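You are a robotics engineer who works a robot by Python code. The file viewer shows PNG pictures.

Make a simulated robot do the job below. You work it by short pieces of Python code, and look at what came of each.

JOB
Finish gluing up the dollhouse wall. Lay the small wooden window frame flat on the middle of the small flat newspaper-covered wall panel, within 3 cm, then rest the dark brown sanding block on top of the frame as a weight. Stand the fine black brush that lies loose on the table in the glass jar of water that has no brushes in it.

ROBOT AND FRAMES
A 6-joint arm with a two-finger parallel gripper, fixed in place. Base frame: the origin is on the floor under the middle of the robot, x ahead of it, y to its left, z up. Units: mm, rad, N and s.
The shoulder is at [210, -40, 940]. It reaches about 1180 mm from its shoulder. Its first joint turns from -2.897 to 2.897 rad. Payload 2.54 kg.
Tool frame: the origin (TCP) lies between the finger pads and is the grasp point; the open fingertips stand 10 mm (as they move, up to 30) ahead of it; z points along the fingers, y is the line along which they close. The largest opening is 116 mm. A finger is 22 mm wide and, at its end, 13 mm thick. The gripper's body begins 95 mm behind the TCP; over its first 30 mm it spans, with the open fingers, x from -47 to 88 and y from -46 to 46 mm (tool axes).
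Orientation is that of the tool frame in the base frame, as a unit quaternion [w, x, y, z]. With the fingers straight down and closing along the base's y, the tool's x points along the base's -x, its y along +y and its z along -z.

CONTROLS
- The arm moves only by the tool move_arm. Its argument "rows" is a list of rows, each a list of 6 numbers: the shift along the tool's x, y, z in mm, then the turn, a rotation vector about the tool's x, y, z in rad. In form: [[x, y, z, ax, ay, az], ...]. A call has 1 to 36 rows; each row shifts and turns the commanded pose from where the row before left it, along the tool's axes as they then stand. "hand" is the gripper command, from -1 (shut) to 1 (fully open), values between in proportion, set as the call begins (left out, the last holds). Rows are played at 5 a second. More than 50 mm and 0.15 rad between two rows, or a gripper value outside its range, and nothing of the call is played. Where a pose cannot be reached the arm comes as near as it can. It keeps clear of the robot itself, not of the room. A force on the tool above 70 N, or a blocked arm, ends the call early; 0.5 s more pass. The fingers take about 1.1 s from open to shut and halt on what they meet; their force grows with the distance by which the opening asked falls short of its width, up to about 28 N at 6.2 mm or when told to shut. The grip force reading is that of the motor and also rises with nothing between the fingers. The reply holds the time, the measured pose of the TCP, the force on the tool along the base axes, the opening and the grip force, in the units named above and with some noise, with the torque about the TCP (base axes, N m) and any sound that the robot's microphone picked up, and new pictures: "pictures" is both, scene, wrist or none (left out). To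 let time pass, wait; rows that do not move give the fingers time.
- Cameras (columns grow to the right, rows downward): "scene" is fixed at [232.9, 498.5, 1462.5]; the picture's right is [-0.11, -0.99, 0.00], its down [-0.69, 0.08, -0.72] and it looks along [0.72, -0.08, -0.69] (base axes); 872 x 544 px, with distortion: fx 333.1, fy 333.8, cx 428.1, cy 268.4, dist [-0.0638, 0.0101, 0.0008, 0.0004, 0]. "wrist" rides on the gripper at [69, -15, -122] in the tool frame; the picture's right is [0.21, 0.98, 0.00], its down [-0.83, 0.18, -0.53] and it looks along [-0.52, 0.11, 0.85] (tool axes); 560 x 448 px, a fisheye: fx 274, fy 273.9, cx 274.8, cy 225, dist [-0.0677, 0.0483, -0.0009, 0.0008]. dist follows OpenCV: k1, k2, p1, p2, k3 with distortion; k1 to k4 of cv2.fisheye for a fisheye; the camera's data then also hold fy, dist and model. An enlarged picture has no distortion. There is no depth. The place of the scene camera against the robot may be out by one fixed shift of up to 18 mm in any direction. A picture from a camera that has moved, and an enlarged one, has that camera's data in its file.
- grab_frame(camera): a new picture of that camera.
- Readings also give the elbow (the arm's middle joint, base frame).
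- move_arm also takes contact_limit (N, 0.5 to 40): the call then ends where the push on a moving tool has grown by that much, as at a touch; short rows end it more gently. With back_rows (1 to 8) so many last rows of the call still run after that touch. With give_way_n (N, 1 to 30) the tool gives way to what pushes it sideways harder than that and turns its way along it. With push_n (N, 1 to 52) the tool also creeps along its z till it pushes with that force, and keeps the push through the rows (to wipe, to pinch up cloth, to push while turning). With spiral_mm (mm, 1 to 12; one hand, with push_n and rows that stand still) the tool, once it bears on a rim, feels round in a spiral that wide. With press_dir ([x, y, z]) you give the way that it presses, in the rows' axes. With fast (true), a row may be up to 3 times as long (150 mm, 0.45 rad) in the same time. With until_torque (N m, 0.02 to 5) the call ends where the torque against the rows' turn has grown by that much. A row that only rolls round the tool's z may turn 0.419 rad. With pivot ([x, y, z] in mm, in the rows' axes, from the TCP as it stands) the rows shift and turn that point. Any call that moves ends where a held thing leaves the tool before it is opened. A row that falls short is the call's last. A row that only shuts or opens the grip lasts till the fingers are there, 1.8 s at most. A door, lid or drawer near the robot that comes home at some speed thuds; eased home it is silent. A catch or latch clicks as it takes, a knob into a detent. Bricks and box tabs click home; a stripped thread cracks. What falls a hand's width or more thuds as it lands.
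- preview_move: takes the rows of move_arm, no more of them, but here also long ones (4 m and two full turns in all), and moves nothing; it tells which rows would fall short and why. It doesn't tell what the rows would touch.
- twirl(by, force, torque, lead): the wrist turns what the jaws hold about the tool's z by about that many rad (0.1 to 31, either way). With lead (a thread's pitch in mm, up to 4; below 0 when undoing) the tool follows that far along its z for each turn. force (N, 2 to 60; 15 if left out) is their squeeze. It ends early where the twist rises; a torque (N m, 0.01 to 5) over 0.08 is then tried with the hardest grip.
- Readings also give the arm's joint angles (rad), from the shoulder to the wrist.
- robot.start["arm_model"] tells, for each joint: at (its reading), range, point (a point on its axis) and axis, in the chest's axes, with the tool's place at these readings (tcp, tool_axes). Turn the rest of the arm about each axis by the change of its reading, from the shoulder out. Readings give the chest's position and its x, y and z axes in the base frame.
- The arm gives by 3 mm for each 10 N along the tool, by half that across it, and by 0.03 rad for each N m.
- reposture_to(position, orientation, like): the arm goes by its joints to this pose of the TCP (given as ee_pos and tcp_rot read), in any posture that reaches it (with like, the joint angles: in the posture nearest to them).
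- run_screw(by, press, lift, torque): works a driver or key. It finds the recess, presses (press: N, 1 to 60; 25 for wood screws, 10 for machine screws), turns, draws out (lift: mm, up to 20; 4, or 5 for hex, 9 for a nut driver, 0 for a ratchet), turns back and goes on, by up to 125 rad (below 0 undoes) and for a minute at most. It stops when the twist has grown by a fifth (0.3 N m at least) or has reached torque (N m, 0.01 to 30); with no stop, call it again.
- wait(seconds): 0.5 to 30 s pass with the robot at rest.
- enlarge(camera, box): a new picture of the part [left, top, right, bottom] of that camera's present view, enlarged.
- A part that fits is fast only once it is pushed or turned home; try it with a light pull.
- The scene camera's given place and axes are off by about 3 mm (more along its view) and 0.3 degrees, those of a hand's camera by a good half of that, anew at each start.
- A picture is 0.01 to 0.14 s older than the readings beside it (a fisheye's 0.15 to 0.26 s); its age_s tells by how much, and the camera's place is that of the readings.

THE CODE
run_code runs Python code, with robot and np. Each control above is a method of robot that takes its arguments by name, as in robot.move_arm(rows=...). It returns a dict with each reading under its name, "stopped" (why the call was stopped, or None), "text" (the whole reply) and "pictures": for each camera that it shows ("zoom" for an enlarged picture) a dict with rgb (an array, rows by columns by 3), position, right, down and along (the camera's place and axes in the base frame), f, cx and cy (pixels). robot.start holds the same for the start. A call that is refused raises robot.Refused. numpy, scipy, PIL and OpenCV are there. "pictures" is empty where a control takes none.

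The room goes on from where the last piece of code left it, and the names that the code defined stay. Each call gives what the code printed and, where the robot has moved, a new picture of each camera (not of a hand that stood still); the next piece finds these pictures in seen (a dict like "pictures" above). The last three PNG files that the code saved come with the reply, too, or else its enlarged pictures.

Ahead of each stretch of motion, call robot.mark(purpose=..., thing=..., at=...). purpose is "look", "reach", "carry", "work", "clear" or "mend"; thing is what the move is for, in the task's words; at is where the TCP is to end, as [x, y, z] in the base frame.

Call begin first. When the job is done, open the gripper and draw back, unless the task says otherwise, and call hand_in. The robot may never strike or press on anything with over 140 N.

Request:
begin()

```text
The code runs in /workdir/runs/start0.
time_s: 0.0
ee_pos: [429.5, 13.9, 1172.1]
tcp_rot: [0.0, 0.001, 1.0, 0.001]
force: [-0.1, -0.4, 0.7]
ft_torque: [-0.01, 0.0, 0.0]
finger_gap: 116.1
grasp_force: 0.0
joint angles: [-0.244, -0.606, 0.0, 1.286, 0.0, 1.569, 0.244]
elbow: [-35.0, -102.1, 1307.3]
chest position: [211.0, -1.0, 938.7]
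chest axes: [[1.0, -0.0002, -0.0004], [0.0002, 1.0, 0.0003], [0.0004, -0.0003, 1.0]]
at 0 s; pictures: scene, wrist
```

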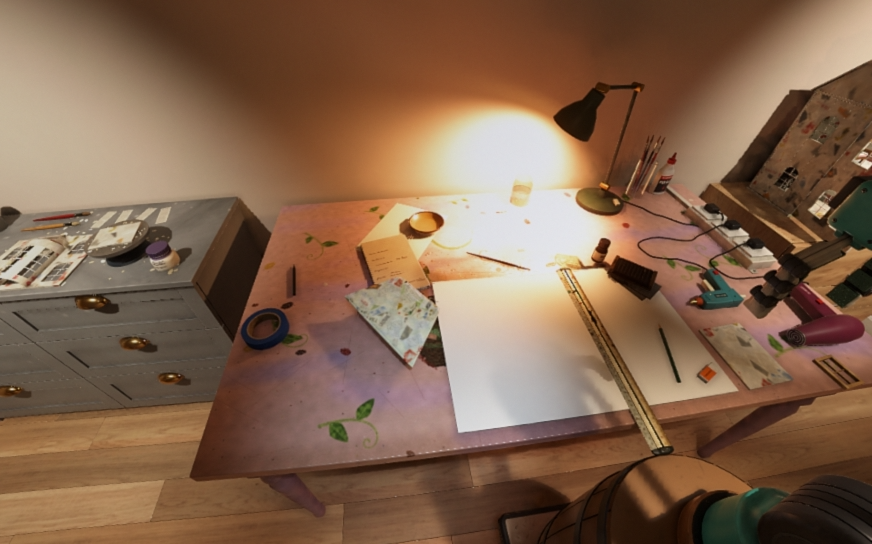

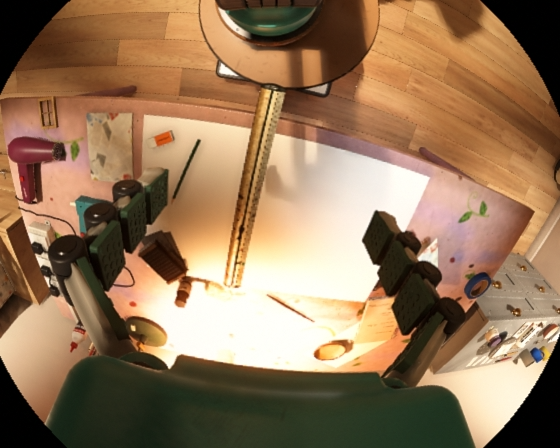

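```python
print(robot.start.keys())
print(robot.start["arm_model"])
for k,v in robot.start["pictures"].items():
    print(k,{a:b for a,b in v.items() if a!='rgb'})
from PIL import Image
def save(p,name): Image.fromarray(np.asarray(p['rgb']).astype(np.uint8)).save(name)
Z={}
for n,b in dict(a=[690,300,872,420],b=[440,150,600,290],c=[570,200,700,320]).items():
    r=robot.enlarge(camera="scene",box=b); Z[n]=r['pictures']['zoom']; save(Z[n],n+'.png'); print({a:b for a,b in Z[n].items() if a!='rgb'},Z[n]['rgb'].shape)
```

```text
dict_keys(['stopped', 'text', 'time_s', 'ee_pos', 'tcp_rot', 'force', 'ft_torque', 'finger_gap', 'grasp_force', 'joint angles', 'elbow', 'chest position', 'chest axes', 'pictures', 'arm_model'])
{'at': [-0.2447, -0.60493, 0.0, 1.28631, 0.0007, 1.56975, 0.2447], 'range': [[-2.86234, 2.86234], [-0.90757, 1.46608], [0.0, 0.0], [0.48869, 2.9147], [-2.86234, 2.86234], [-2.00713, 2.00713], [-3.00197, 3.00197]], 'point': [[-0.3, -39.8, -159.2], [-0.4, -39.7, 0.8], [-74.1, -58.1, 110.6], [-246.2, -101.0, 366.9], [121.4, -9.2, 477.8], [218.4, 15.1, 477.8], [218.5, 15.1, 412.8]], 'axis': [[0.0004, -0.0003, -1.0], [0.0, 0.0, 0.0], [0.0, 0.0, 0.0], [0.0, 0.0, 0.0], [0.9702, 0.2422, 0.0003], [-0.2422, 0.9702, 0.0004], [0.0012, 0.0007, -1.0]], 'slides': [False, False, False, False, False, False, False], 'tcp': [218.7, 15.2, 232.8], 'tool_axes': [[-1.0, 0.0, -0.0012], [0.0, 1.0, 0.0007], [0.0012, 0.0007, -1.0]]}
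scene {'position': array([ 232.9,  498.5, 1462.5]), 'right': array([-0.1138, -0.9935,  0.    ]), 'down': array([-0.686 ,  0.0786, -0.7233]), 'along': array([ 0.7186, -0.0823, -0.6905]), 'f': 333.1, 'cx': 428.1, 'cy': 268.4, 'fy': 333.8, 'dist': array([-0.0638,  0.0101,  0.0008,  0.0004,  0.    ]), 'model': 'radial', 'age_s': 0.1}
wrist {'position': array([ 360.1,   -2.8, 1293.8]), 'right': array([-2.153e-01,  9.766e-01,  6.000e-04]), 'down': array([0.8253, 0.1816, 0.5347]), 'along': array([ 0.522 ,  0.1156, -0.8451]), 'f': 274.0, 'cx': 274.8, 'cy': 225.0, 'fy': 273.9, 'dist': array([-0.0677,  0.0483, -0.0009,  0.0008]), 'model': 'fisheye', 'age_s': 0.182}
{'position': array([ 232.9,  498.5, 1462.5]), 'right': array([-0.1138, -0.9935,  0.    ]), 'down': array([-0.686 ,  0.0786, -0.7233]), 'along': array([ 0.7186, -0.0823, -0.6905]), 'f': 1338.7, 'cx': -1093.5, 'cy': -126.9, 'age_s': 0.1} (545, 872, 3)
{'position': array([ 232.9,  498.5, 1462.5]), 'right': array([-0.1138, -0.9935,  0.    ]), 'down': array([-0.686 ,  0.0786, -0.7233]), 'along': array([ 0.7186, -0.0823, -0.6905]), 'f': 1268.9, 'cx': 77.6, 'cy': 461.7, 'age_s': 0.1} (545, 872, 3)
{'position': array([ 232.9,  498.5, 1462.5]), 'right': array([-0.1138, -0.9935,  0.    ]), 'down': array([-0.686 ,  0.0786, -0.7233]), 'along': array([ 0.7186, -0.0823, -0.6905]), 'f': 1451.5, 'cx': -495.5, 'cy': 311.6, 'age_s': 0.1} (545, 872, 3)
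at 0 s; pictures: a.png, b.png, c.png
```

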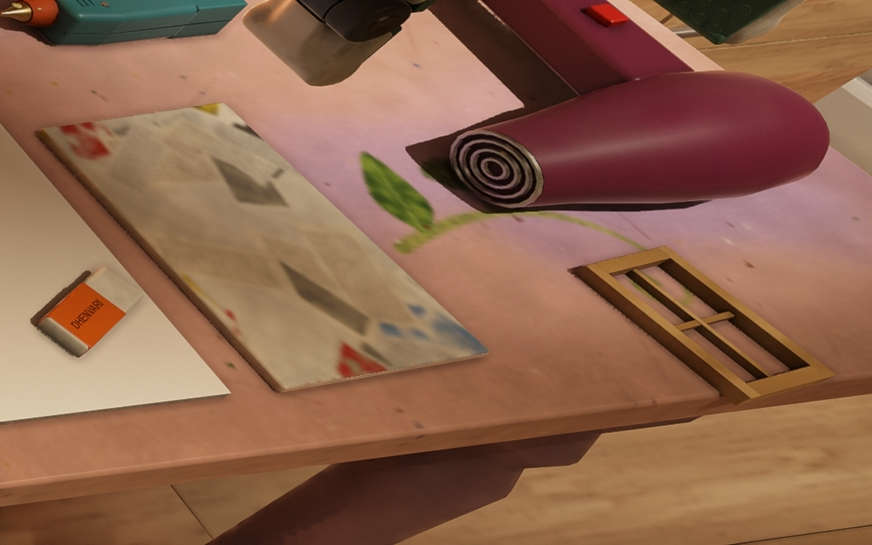

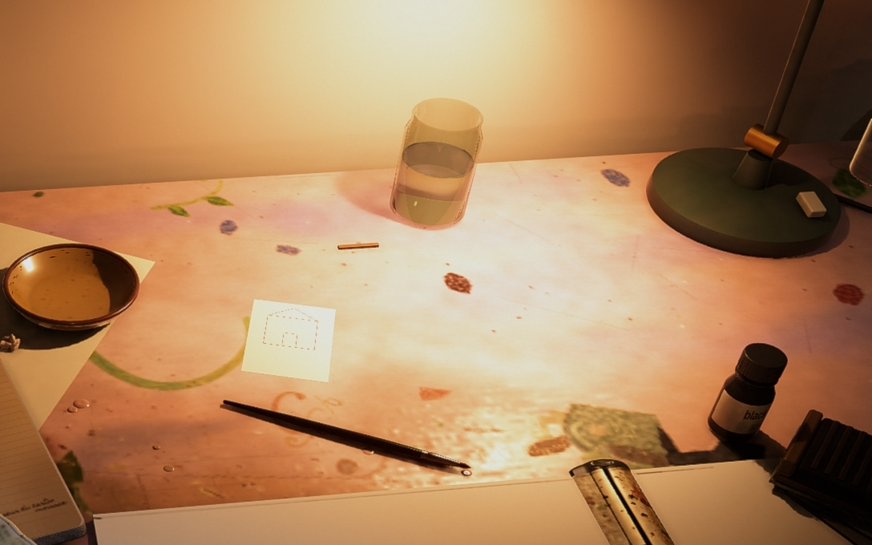

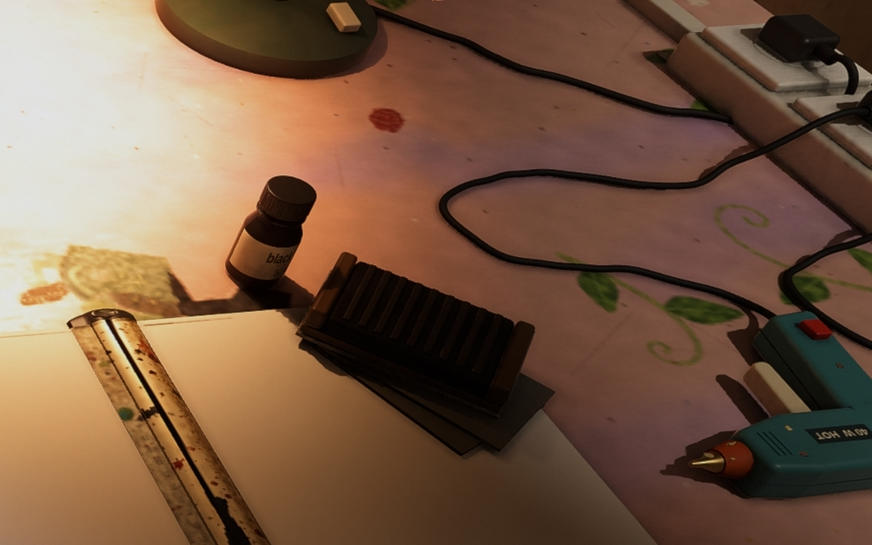

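```python
for n,b in dict(wa=[10,80,170,200],wb=[120,210,240,320],wc=[220,260,380,370]).items():
    r=robot.enlarge(camera="wrist",box=b); Z[n]=r['pictures']['zoom']; save(Z[n],n+'.png'); print({a:b for a,b in Z[n].items() if a!='rgb'},Z[n]['rgb'].shape)
```

```text
{'position': array([ 360.1,   -2.8, 1293.8]), 'right': array([-2.153e-01,  9.766e-01,  6.000e-04]), 'down': array([0.8253, 0.1816, 0.5347]), 'along': array([ 0.522 ,  0.1156, -0.8451]), 'f': 408.7, 'cx': 726.4, 'cy': 498.6, 'age_s': 0.182} (560, 560, 3)
{'position': array([ 360.1,   -2.8, 1293.8]), 'right': array([-2.153e-01,  9.766e-01,  6.000e-04]), 'down': array([0.8253, 0.1816, 0.5347]), 'along': array([ 0.522 ,  0.1156, -0.8451]), 'f': 1005.6, 'cx': 688.5, 'cy': 99.9, 'age_s': 0.182} (560, 560, 3)
{'position': array([ 360.1,   -2.8, 1293.8]), 'right': array([-2.153e-01,  9.766e-01,  6.000e-04]), 'down': array([0.8253, 0.1816, 0.5347]), 'along': array([ 0.522 ,  0.1156, -0.8451]), 'f': 809.1, 'cx': 185.4, 'cy': -30.5, 'age_s': 0.182} (560, 560, 3)
at 0 s; pictures: wa.png, wb.png, wc.png
```

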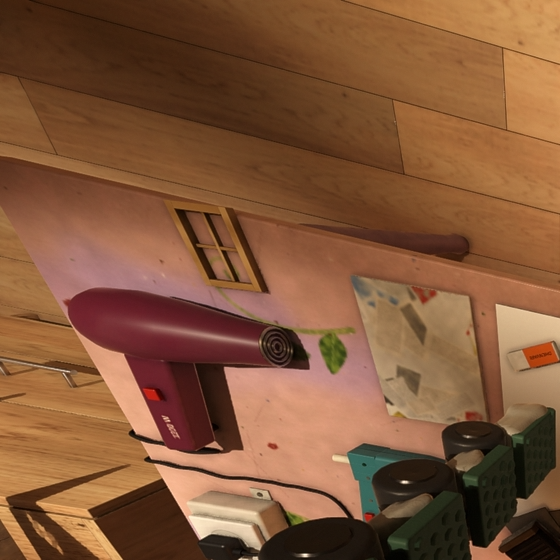

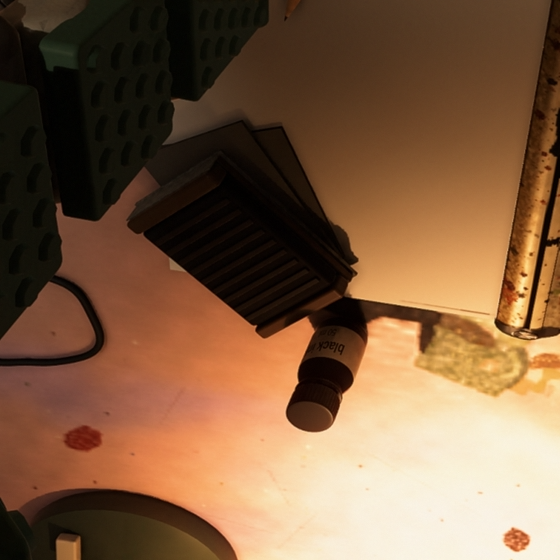

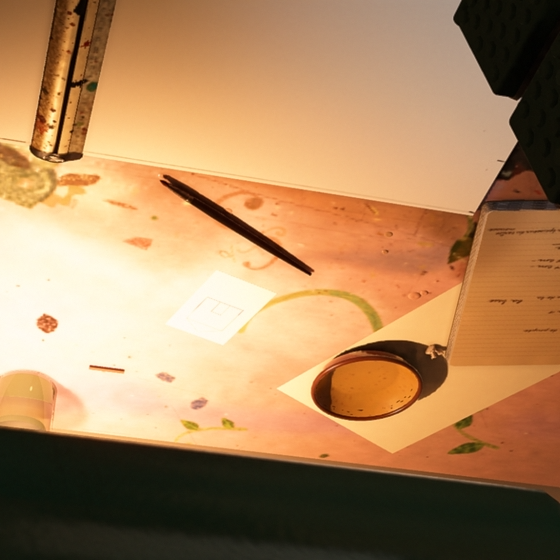

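```python
import cv2
def ray(p,u,v):
    if 'dist' in p and p.get('dist') is not None:
        K=np.array([[p['f'],0,p['cx']],[0,p['fy'],p['cy']],[0,0,1.]])
        pt=np.array([[[u,v]]],float)
        if p['model']=='fisheye': x,y=cv2.fisheye.undistortPoints(pt,K,np.array(p['dist'],float))[0,0]
        else: x,y=cv2.undistortPointsIter(pt,K,np.array(p['dist'],float),None,None,(3,100,1e-9))[0,0]
    else:
        x=(u-p['cx'])/p['f']; y=(v-p['cy'])/p['f']
    d=x*np.array(p['right'])+y*np.array(p['down'])+np.array(p['along'])
    return np.array(p['position'],float),d/np.linalg.norm(d)
def onz(p,u,v,z):
    o,d=ray(p,u,v); return o+d*(z-o[2])/d[2]
def tri(*obs):
    A=np.zeros((3,3));b=np.zeros(3);R=[]
    for p,u,v in obs:
        o,d=ray(p,u,v); M=np.eye(3)-np.outer(d,d); A+=M;b+=M@o;R.append((o,M))
    x=np.linalg.solve(A,b)
    return x.round(1),[round(float(np.linalg.norm(M@(x-o))),1) for o,M in R]
def proj(p,X):
    d=np.array(X,float)-p['position']; c=np.array([d@p['right'],d@p['down'],d@p['along']])
    if 'dist' in p:
        K=np.array([[p['f'],0,p['cx']],[0,p['fy'],p['cy']],[0,0,1.]])
        if p['model']=='fisheye': return cv2.fisheye.projectPoints(c.reshape(1,1,3),np.zeros(3),np.zeros(3),K,np.array(p['dist'],float))[0].ravel()
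        return cv2.projectPoints(c.reshape(1,1,3),np.zeros(3),np.zeros(3),K,np.array(p['dist'],float))[0].ravel()
    return np.array([p['cx']+p['f']*c[0]/c[2],p['cy']+p['f']*c[1]/c[2]])
np.set_printoptions(suppress=True,precision=3,linewidth=150)
print('panel', tri((Z['a'],487,351),(Z['wa'],352,276)),tri((Z['a'],283,389),(Z['wa'],470,296)),tri((Z['a'],224,103),(Z['wa'],386,414)))
print('paper corner',tri((Z['a'],230,393),(Z['wa'],496,304)))
print('frame',tri((Z['a'],834,374),(Z['wa'],166,200)),tri((Z['a'],667,246),(Z['wa'],212,286)),tri((Z['a'],586,265),(Z['wa'],261,292)))
print('red spot',tri((Z['b'],457,283),(Z['wc'],47,323)),tri((Z['c'],386,120),(Z['wb'],83,438)))
print('note',tri((Z['b'],254,299),(Z['wc'],223,345)),tri((Z['b'],329,381),(Z['wc'],217,271)))
print('brush',tri((Z['b'],223,402),(Z['wc'],314,271)),tri((Z['b'],470,466),(Z['wc'],160,180)))
for n,b in dict(d=[320,250,470,380],e=[480,60,700,230],f=[490,165,555,215]).items():
    r=robot.enlarge(camera="scene",box=b); Z[n]=r['pictures']['zoom']; save(Z[n],n+'.png')
```

```text
panel (array([ 488.3, -422.6,  750.3]), [0.7, 0.7]) (array([ 481. , -290.1,  750.5]), [0.4, 0.4]) (array([ 665.4, -426.7,  742.5]), [0.5, 0.5])
paper corner (array([ 483.4, -261.3,  748.6]), [0.8, 0.8])
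frame (array([ 453.3, -595.9,  753.2]), [0.5, 0.5]) (array([ 530.6, -573.6,  762.8]), [1.3, 1.3]) (array([ 530.3, -534.3,  748.8]), [0.7, 0.7])
red spot (array([1185.8,   22.3,  744.5]), [0.0, 0.0]) (array([1127.1, -342.4,  743.9]), [0.3, 0.3])
note (array([1180.9,  222.2,  746.1]), [0.2, 0.2]) (array([1052.1,  183.9,  749.2]), [0.3, 0.3])
brush (array([1030.9,  282.2,  750.8]), [1.3, 1.3]) (array([932. ,  98.9, 750.9]), [0.2, 0.2])
at 0 s; pictures: d.png, e.png, f.png
```

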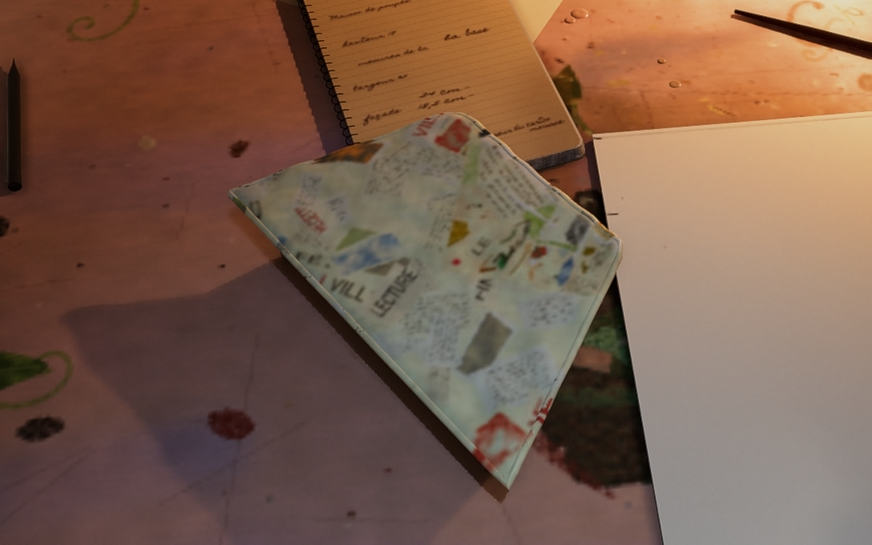

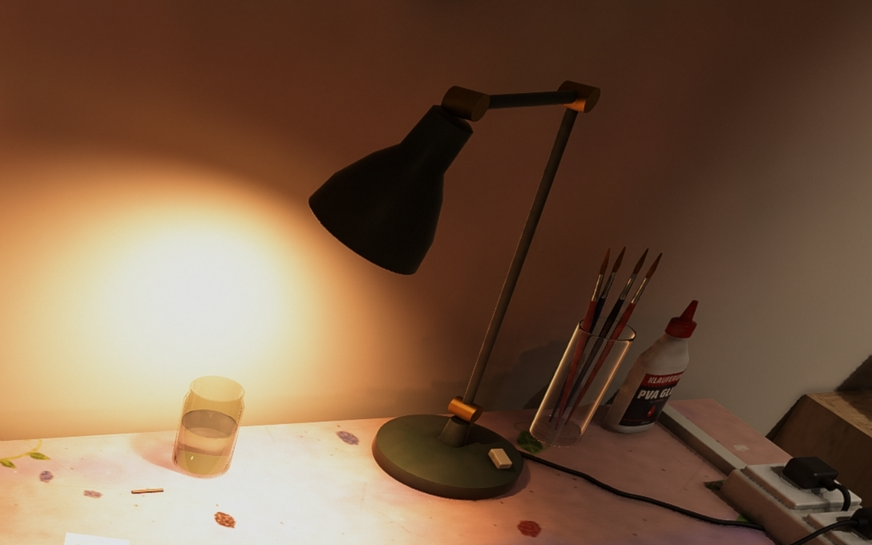

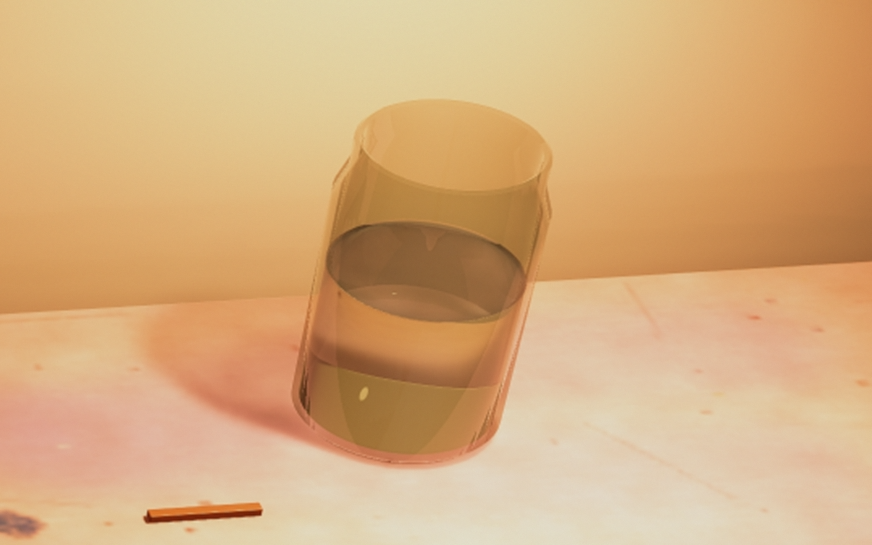

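```python
def zoom(n,cam,b,gamma=None):
    r=robot.enlarge(camera=cam,box=[int(v) for v in b]); Z[n]=r['pictures']['zoom']
    im=np.asarray(Z[n]['rgb']).astype(float)
    if gamma: im=255*(im/255)**gamma
    Image.fromarray(im.astype(np.uint8)).save(n+'.png'); return Z[n]
zoom('sf','scene',[806,348,866,396]);zoom('wf','wrist',[30,90,68,132]);zoom('sb','scene',[460,240,536,282])
```

```text
at 0 s; pictures: sf.png, wf.png, sb.png
```

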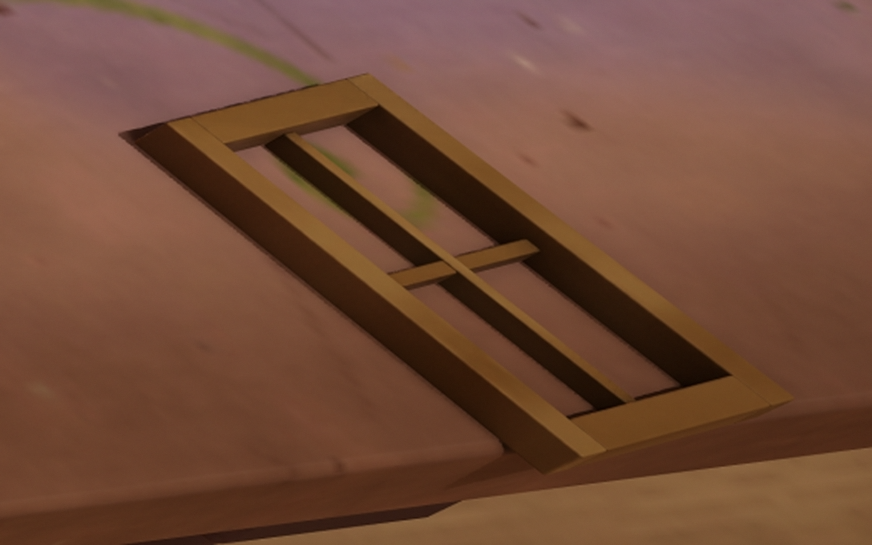

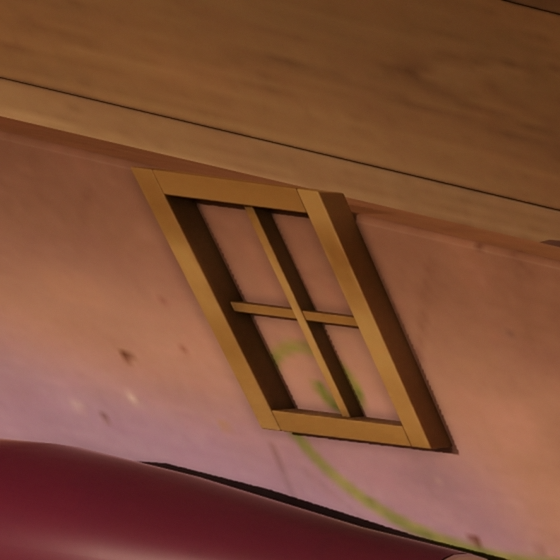

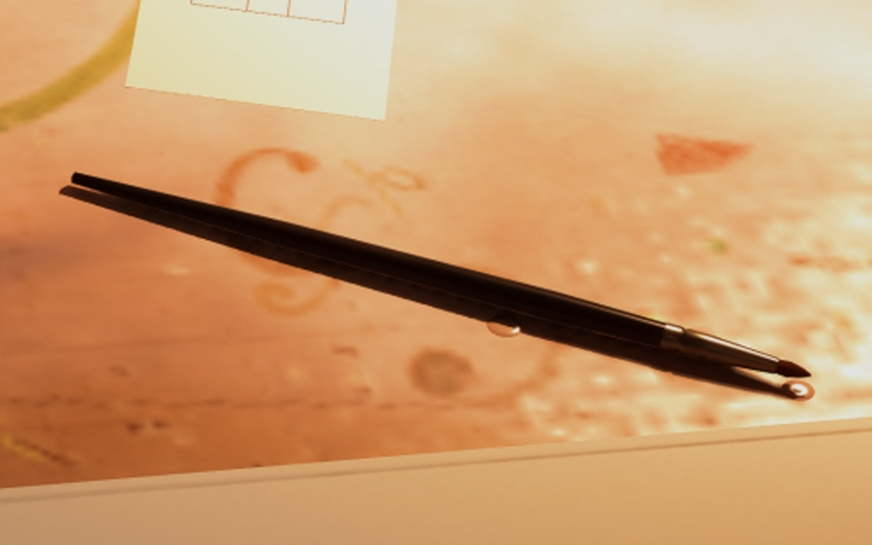

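```python
zoom('sk','scene',[592,245,668,303],0.5);zoom('wk','wrist',[132,225,196,290],0.5);zoom('wj','wrist',[205,330,255,372])
```

```text
at 0 s; pictures: sk.png, wk.png, wj.png
```

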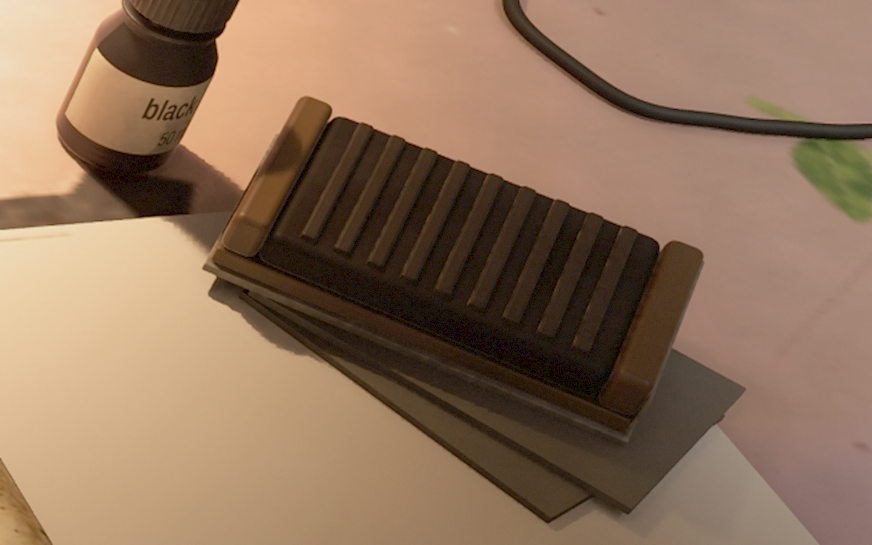

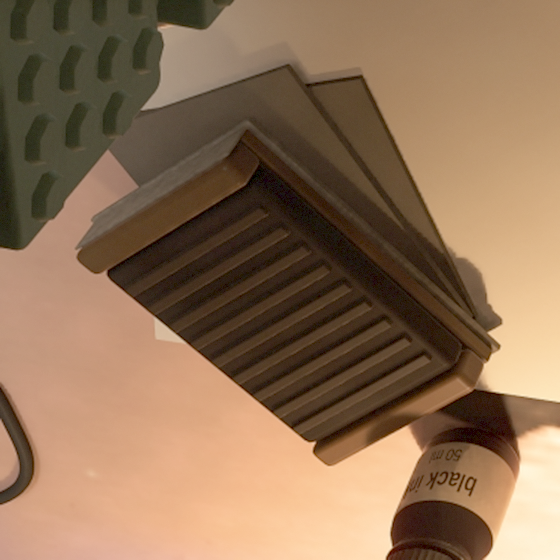

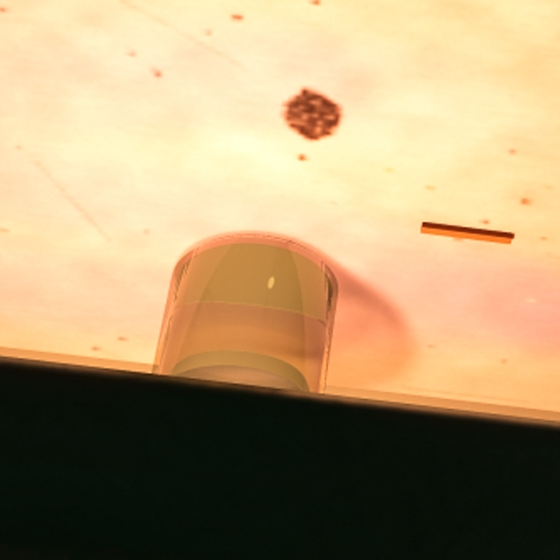

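```python
print('frame')
for s,w in [((793,398),(132,168)),((584,457),(316,190)),((167,122),(429,447)),((367,73),(263,428)),((453,264),(298,313)),((546,474),(343,193)),((577,122),(126,356)),((527,20),(104,417))]:
    print(tri((Z['sf'],*s),(Z['wf'],*w)), onz(Z['wf'],*w,757))
print('block')
for s,w in [((627,441),(247,121)),((203,267),(500,347)),((628,511),(290,65)),((548,521),(360,76)),((582,346),(265,213)),((311,236),(428,359)),((364,126),(282,443)),((629,229),(133,296)),((700,255),(82,262)),((300,100),(325,462))]:
    print(tri((Z['sk'],*s),(Z['wk'],*w)))
print('ink cap',tri((Z['c'],290,187),(Z['wb'],310,415)))
print('jar near base',onz(Z['f'],385,463,747),onz(Z['wj'],258,233,747),onz(Z['f'],293,400,747),onz(Z['f'],499,425,747))
zoom('wt','wrist',[350,195,450,300],0.5);zoom('wb2','wrist',[260,283,325,335]);zoom('sg','scene',[730,170,872,330],0.6)
```

```text
frame
(array([ 454.4, -604.3,  747.9]), [0.4, 0.4]) [ 453.244 -594.12   757.   ]
(array([ 447.4, -542. ,  749. ]), [0.3, 0.3]) [ 446.411 -534.022  757.   ]
(array([ 529.7, -533.1,  749.7]), [0.3, 0.3]) [ 527.674 -525.902  757.   ]
(array([ 536.2, -594.2,  749.2]), [0.5, 0.5]) [ 534.152 -585.694  757.   ]
(array([ 492.1, -569.3,  744.4]), [0.1, 0.1]) [ 489.101 -556.226  757.   ]
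(array([ 447.4, -540.2,  741.6]), [0.4, 0.4]) [ 445.326 -525.097  757.   ]
(array([ 523.3, -646.4,  738.6]), [0.5, 0.5]) [ 518.281 -624.956  757.   ]
(array([ 549.5, -667. ,  737.3]), [0.3, 0.3]) [ 543.038 -643.401  757.   ]
block
(array([ 793.6, -218.9,  758.8]), [0.7, 0.7])
(array([ 883.1, -127.4,  757.7]), [0.6, 0.6])
(array([ 769. , -205.1,  755.2]), [0.4, 0.4])
(array([ 771.6, -182.7,  750.8]), [0.6, 0.6])
(array([ 812.7, -203.9,  783.4]), [0.5, 0.5])
(array([ 869.7, -147.1,  782.9]), [0.8, 0.8])
(array([ 927.8, -201.5,  776.8]), [3.4, 3.4])
(array([ 861. , -250.8,  783.3]), [1.0, 1.0])
(array([ 848.8, -267.8,  782.3]), [1.6, 1.6])
(array([ 942.1, -187.6,  773.8]), [0.7, 0.7])
ink cap (array([ 960.4, -138.7,  822.8]), [0.9, 0.9])
jar near base [1277.252   27.246  747.   ] [1275.154    9.27   747.   ] [1321.912   48.216  747.   ] [1296.839  -22.208  747.   ]
at 0 s; pictures: wt.png, wb2.png, sg.png
```

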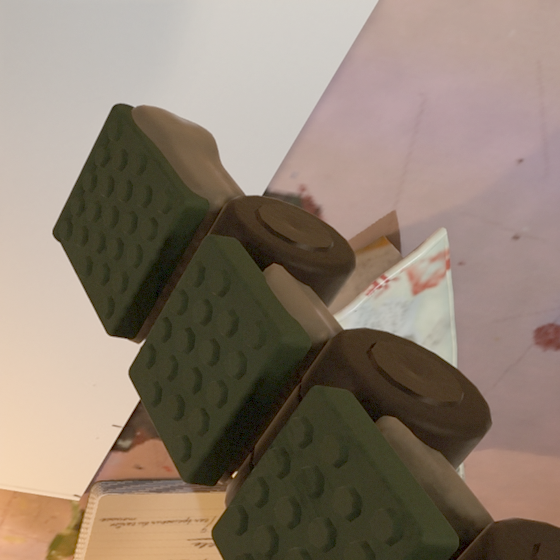

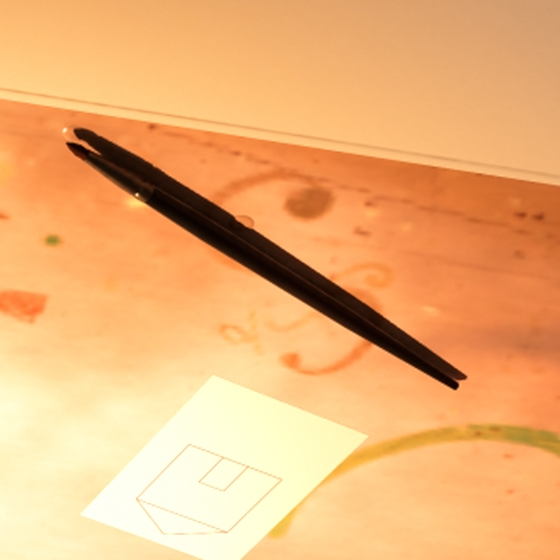

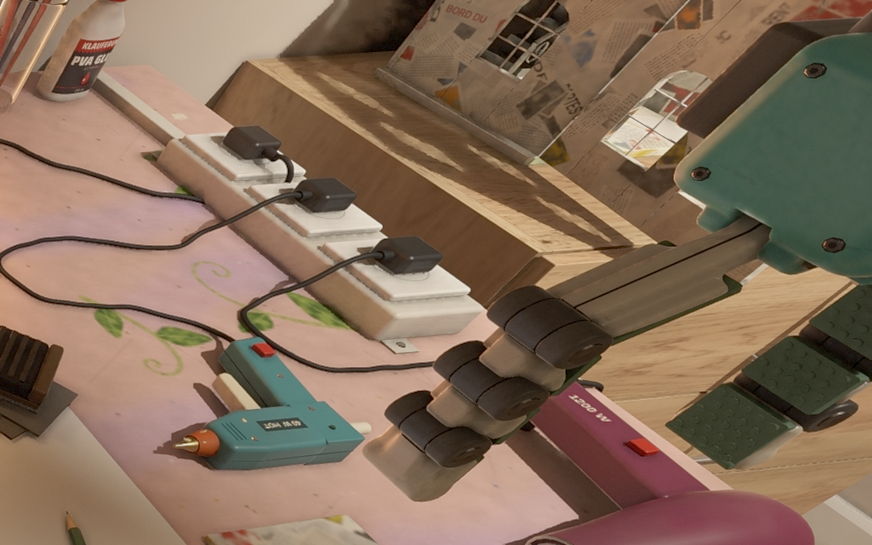

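```python
from scipy.spatial.transform import Rotation as Rot, Slerp
from scipy.special import comb
def q2R(q): return Rot.from_quat([q[1],q[2],q[3],q[0]])
def Rdown(yaw_deg): return Rot.from_euler('z',yaw_deg,degrees=True)*Rot.from_matrix(np.diag([-1.,1,-1]))
last=robot.start
cmd=[np.array(last['ee_pos'],float),q2R(last['tcp_rot'])]
def hand(g): return float(np.clip(2*g/116-1,-1,1))
def bez(P,t):
    n=len(P)-1; return sum(comb(n,i)*((1-t)**(n-i)*t**i)[:,None]*P[i] for i in range(n+1))
def plan(p1,R1=None,via=(),v=42,w=0.12,rs=(0,1),nmin=2,start=None):
    p0,R0=start or cmd; R1=R0 if R1 is None else R1
    t=np.linspace(0,1,801); P=bez([np.array(a,float) for a in [p0,*via,p1]],t)
    u=np.clip((t-rs[0])/(rs[1]-rs[0]),0,1)
    if tuple(rs)!=(0,1): u=u*u*(3-2*u)
    rv=(R0.inv()*R1).as_rotvec(); ang=np.linalg.norm(rv)
    c=np.r_[0,np.cumsum(np.maximum(np.linalg.norm(np.diff(P,axis=0),axis=1)/v,np.diff(u)*ang/w)+1e-9)]
    n=nmin
    while True:
        k=np.arange(n); sp=np.minimum(1,np.minimum(k+0.7,n-k-0.3)/3.)
        if sp.sum()>=c[-1]: break
        n+=1
    s=np.cumsum(sp)/sp.sum()*c[-1]; tt=np.interp(s,c,t)
    return [(np.array([np.interp(x,t,P[:,i]) for i in range(3)]),R0*Rot.from_rotvec(rv*np.interp(x,t,u))) for x in tt]
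def torows(poses,start=None):
    p,R=start or cmd; rows=[]
    for p1,R1 in poses:
        rows.append([float(x) for x in np.r_[R.inv().apply(p1-p),(R.inv()*R1).as_rotvec()]]); p,R=p1,R1
    return rows
def show(r):
    print({k:r.get(k) for k in ['stopped','time_s','ee_pos','tcp_rot','force','ft_torque','finger_gap','grasp_force','joint angles']})
    for l in r['text'].split('\n'):
        if not any(l.startswith(k) for k in ['time_s','ee_pos','tcp_rot','force:','ft_t','finger_gap','grasp_f','joint an','elbow','chest']): print('  >',l)
def play(poses,**kw):
    global last,cmd
    r=robot.move_arm(rows=torows(poses),**kw); last=r; show(r)
    if r['stopped'] or np.linalg.norm(poses[-1][0]-r['ee_pos'])>4: cmd=[np.array(r['ee_pos'],float),q2R(r['tcp_rot'])]; print('cmd reset')
    else: cmd=[poses[-1][0].copy(),poses[-1][1]]
    print('err',np.array(r['ee_pos'])-poses[-1][0],(q2R(r['tcp_rot'])*poses[-1][1].inv()).as_rotvec())
    return r
ps=plan([490,-560,860],Rdown(5.8),via=[[480,-520,1080]])
pv=robot.preview_move(rows=torows(ps)); print(len(ps),pv['text'])
```

```text
20 every row is in reach
at 0 s; pictures: scene, wrist
```

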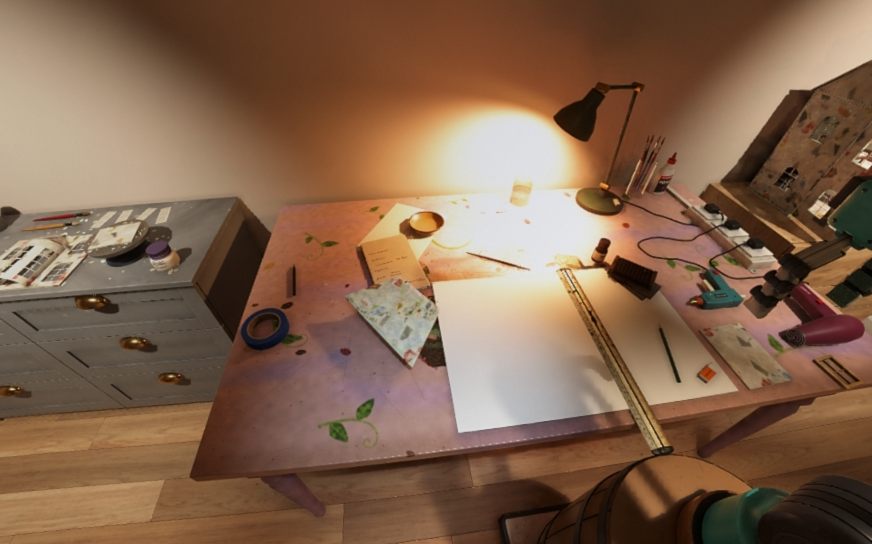

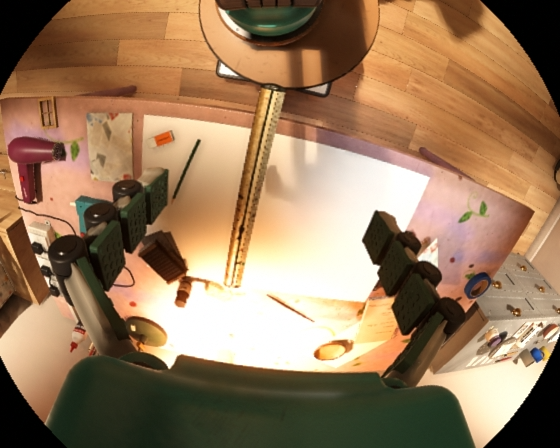

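```python
zoom('wp','wrist',[75,102,150,192]); zoom('wtl','wrist',[110,155,190,235],0.5); zoom('wlamp','wrist',[90,300,200,375],0.5)
robot.mark(purpose="reach",thing="small wooden window frame",at=[490,-560,772])
r=play(ps,hand=hand(82))
zoom('w1','wrist',[150,90,400,340])
```

```text
{'stopped': None, 'time_s': 5.0, 'ee_pos': [490.6, -559.4, 861.6], 'tcp_rot': [0.0, -0.052, 0.999, -0.001], 'force': [0.6, 0.2, 0.4], 'ft_torque': [0.03, 0.01, 0.01], 'finger_gap': 81.9, 'grasp_force': 0.0, 'joint angles': [1.073, 0.403, 0.0, 2.229, -0.002, 1.567, -1.175]}
  > joints allow a turn about the tool's z of: [4.189, -1.745]
err [0.6 0.6 1.6] [-0.002 -0.     0.003]
at 5 s; pictures: scene, wrist, wtl.png, wlamp.png, w1.png
```

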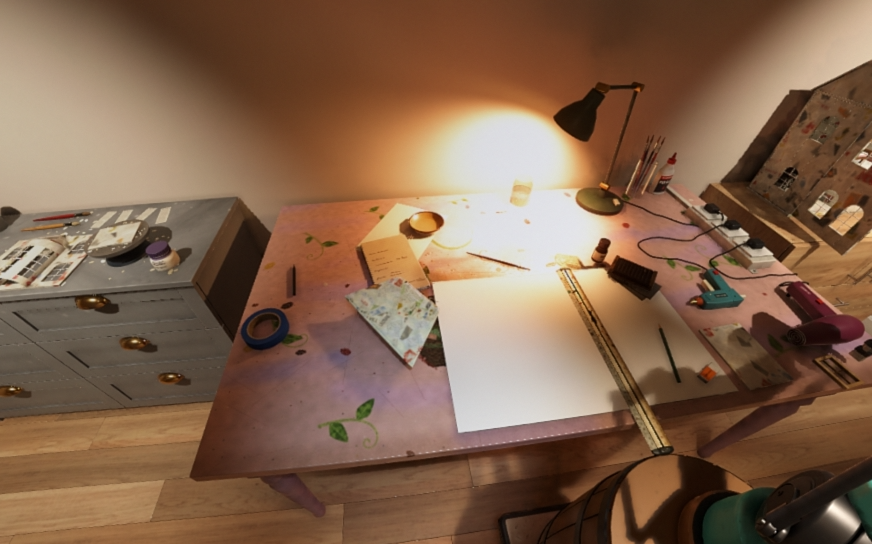

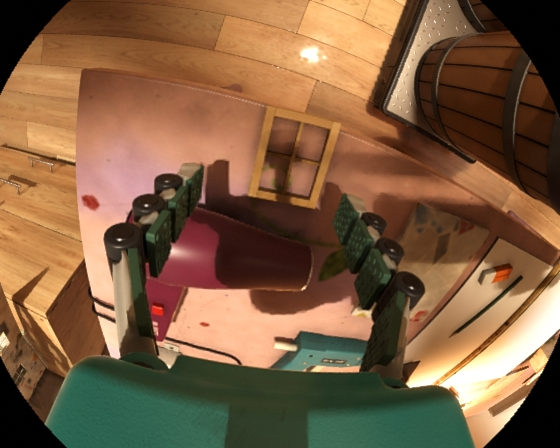

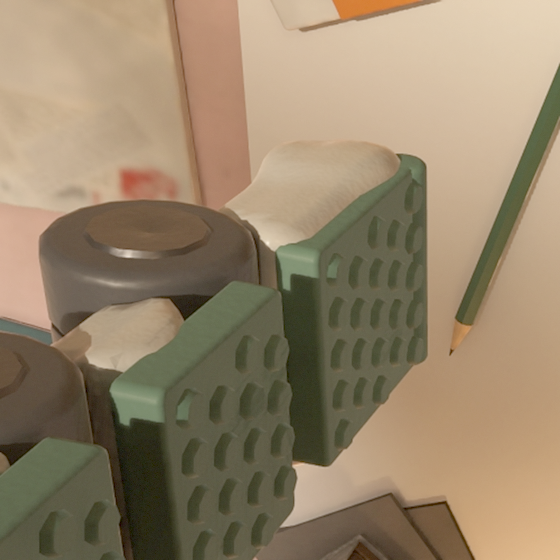

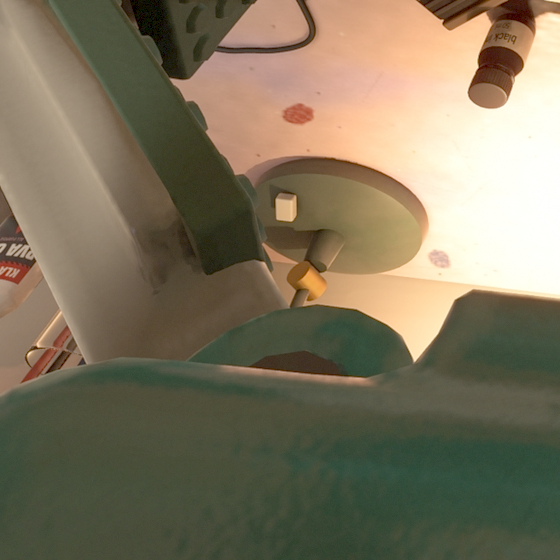

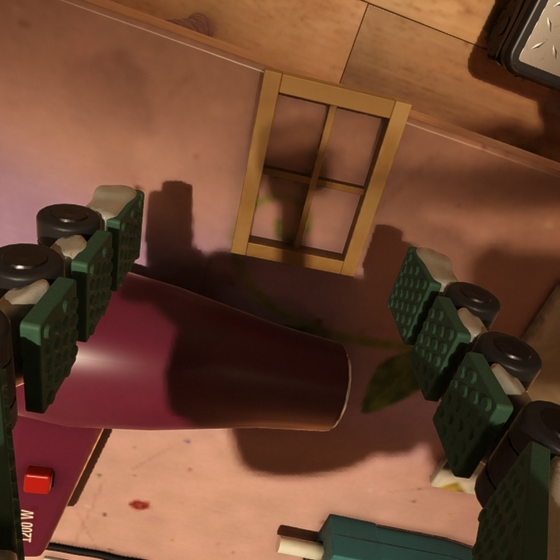

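```python
S1=dict(seen); L1=last
for a,w,s in [((266,70),(132,168),(793,398)),((411,104),(316,190),(584,457)),((355,276),(429,447),(167,122)),((231,251),(263,428),(367,73))]:
    print(tri((Z['w1'],*a),(Z['wf'],*w)),tri((Z['w1'],*a),(Z['sf'],*s)))
def intool(p,u,v,r,axis,val):
    o,d=ray(p,u,v); R=q2R(r['tcp_rot']); o=R.inv().apply(o-np.array(r['ee_pos'])); d=R.inv().apply(d)
    return o+d*(val-o[axis])/d[axis]
for uv in [(427,158),(427,360),(320,250),(329,463)]: print('open L',intool(Z['wtl'],*uv,robot.start,1,-58))
for uv in [(113,104),(52,234),(108,336)]: print('open R',intool(Z['wt'],*uv,robot.start,1,58))
for uv in [(144,191),(140,254)]: print('82 L',intool(Z['w1'],*uv,last,1,-41))
for uv in [(412,247),(387,301)]: print('82 R',intool(Z['w1'],*uv,last,1,41))
zoom('w1f','wrist',[235,100,350,215]);zoom('w1p','wrist',[350,195,500,345],0.7);zoom('sp','scene',[690,315,800,395])
```

```text
(array([ 451.1, -578.1,  771.6]), [0.4, 0.4]) (array([ 450.5, -578.2,  765.1]), [1.8, 1.8])
(array([ 444.7, -519.5,  771.8]), [0.6, 0.6]) (array([ 444. , -517.9,  765.7]), [1.8, 1.8])
(array([ 523.4, -510.8,  772.8]), [0.6, 0.6]) (array([ 524.4, -509.1,  767.2]), [2.1, 2.1])
(array([ 530. , -570.6,  771.2]), [0.5, 0.5]) (array([ 530.9, -570.3,  765.8]), [2.1, 2.1])
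open L [ 15.892 -58.     -2.206]
open L [ -4.963 -58.     -2.25 ]
open L [ 16.933 -58.    -24.889]
open L [ -2.378 -58.    -25.006]
open R [ 8.716 58.    13.899]
open R [-13.813  58.     13.169]
open R [-12.507  58.    -11.416]
82 L [ 15.033 -41.      8.837]
82 L [ -4.797 -41.      9.763]
82 R [ 8.842 41.    22.542]
82 R [-13.973  41.     25.936]
at 5 s; pictures: w1f.png, w1p.png, sp.png
```

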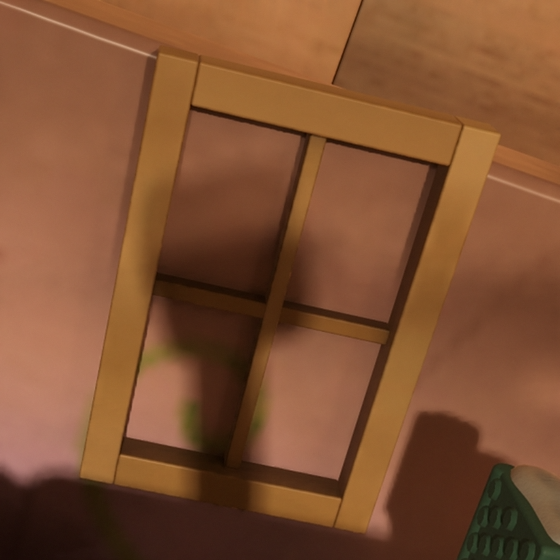

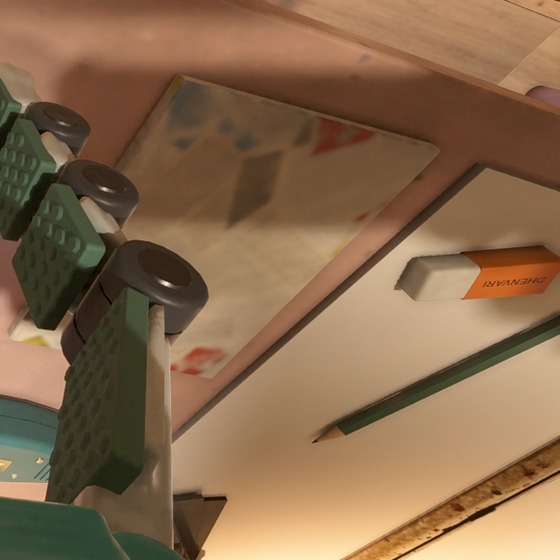

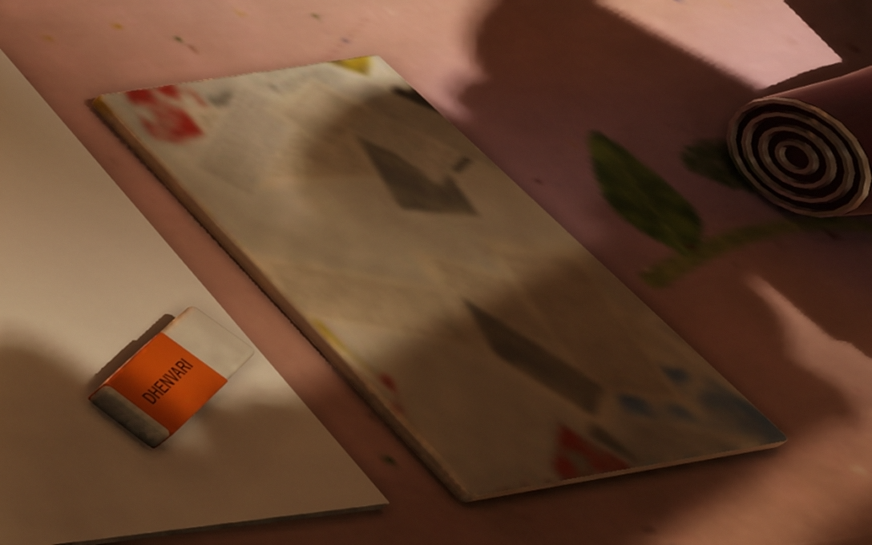

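```python
for i in range(3):
    g=robot.grab_frame(camera='wrist'); p=g['pictures']['wrist']; print(p['position'],p['along'],g.get('ee_pos'),g.get('tcp_rot'))
R=q2R(last['tcp_rot']); print(R.inv().apply(p['position']-last['ee_pos']),R.inv().apply([p['right'],p['down'],p['along']]))
print(Z['w1']['position'],Z['w1f']['position'],Z['w1p']['position'])
save(Z['wp'],'wp.png')
zoom('w1tl','wrist',[150,150,225,225],0.6);zoom('w1tr','wrist',[320,185,395,260],0.6)
```

```text
[ 424.4 -581.2  984.6] [ 0.508  0.165 -0.845] None None
[ 424.4 -581.2  984.6] [ 0.508  0.165 -0.845] None None
[ 424.4 -581.2  984.6] [ 0.508  0.165 -0.845] None None
[  68.118  -15.055 -122.963] [[ 0.21   0.978 -0.001]
 [-0.826  0.177 -0.535]
 [-0.522  0.113  0.845]]
[ 424.4 -581.2  984.6] [ 424.4 -581.2  984.6] [ 424.4 -581.2  984.6]
at 5 s; pictures: wp.png, w1tl.png, w1tr.png
```

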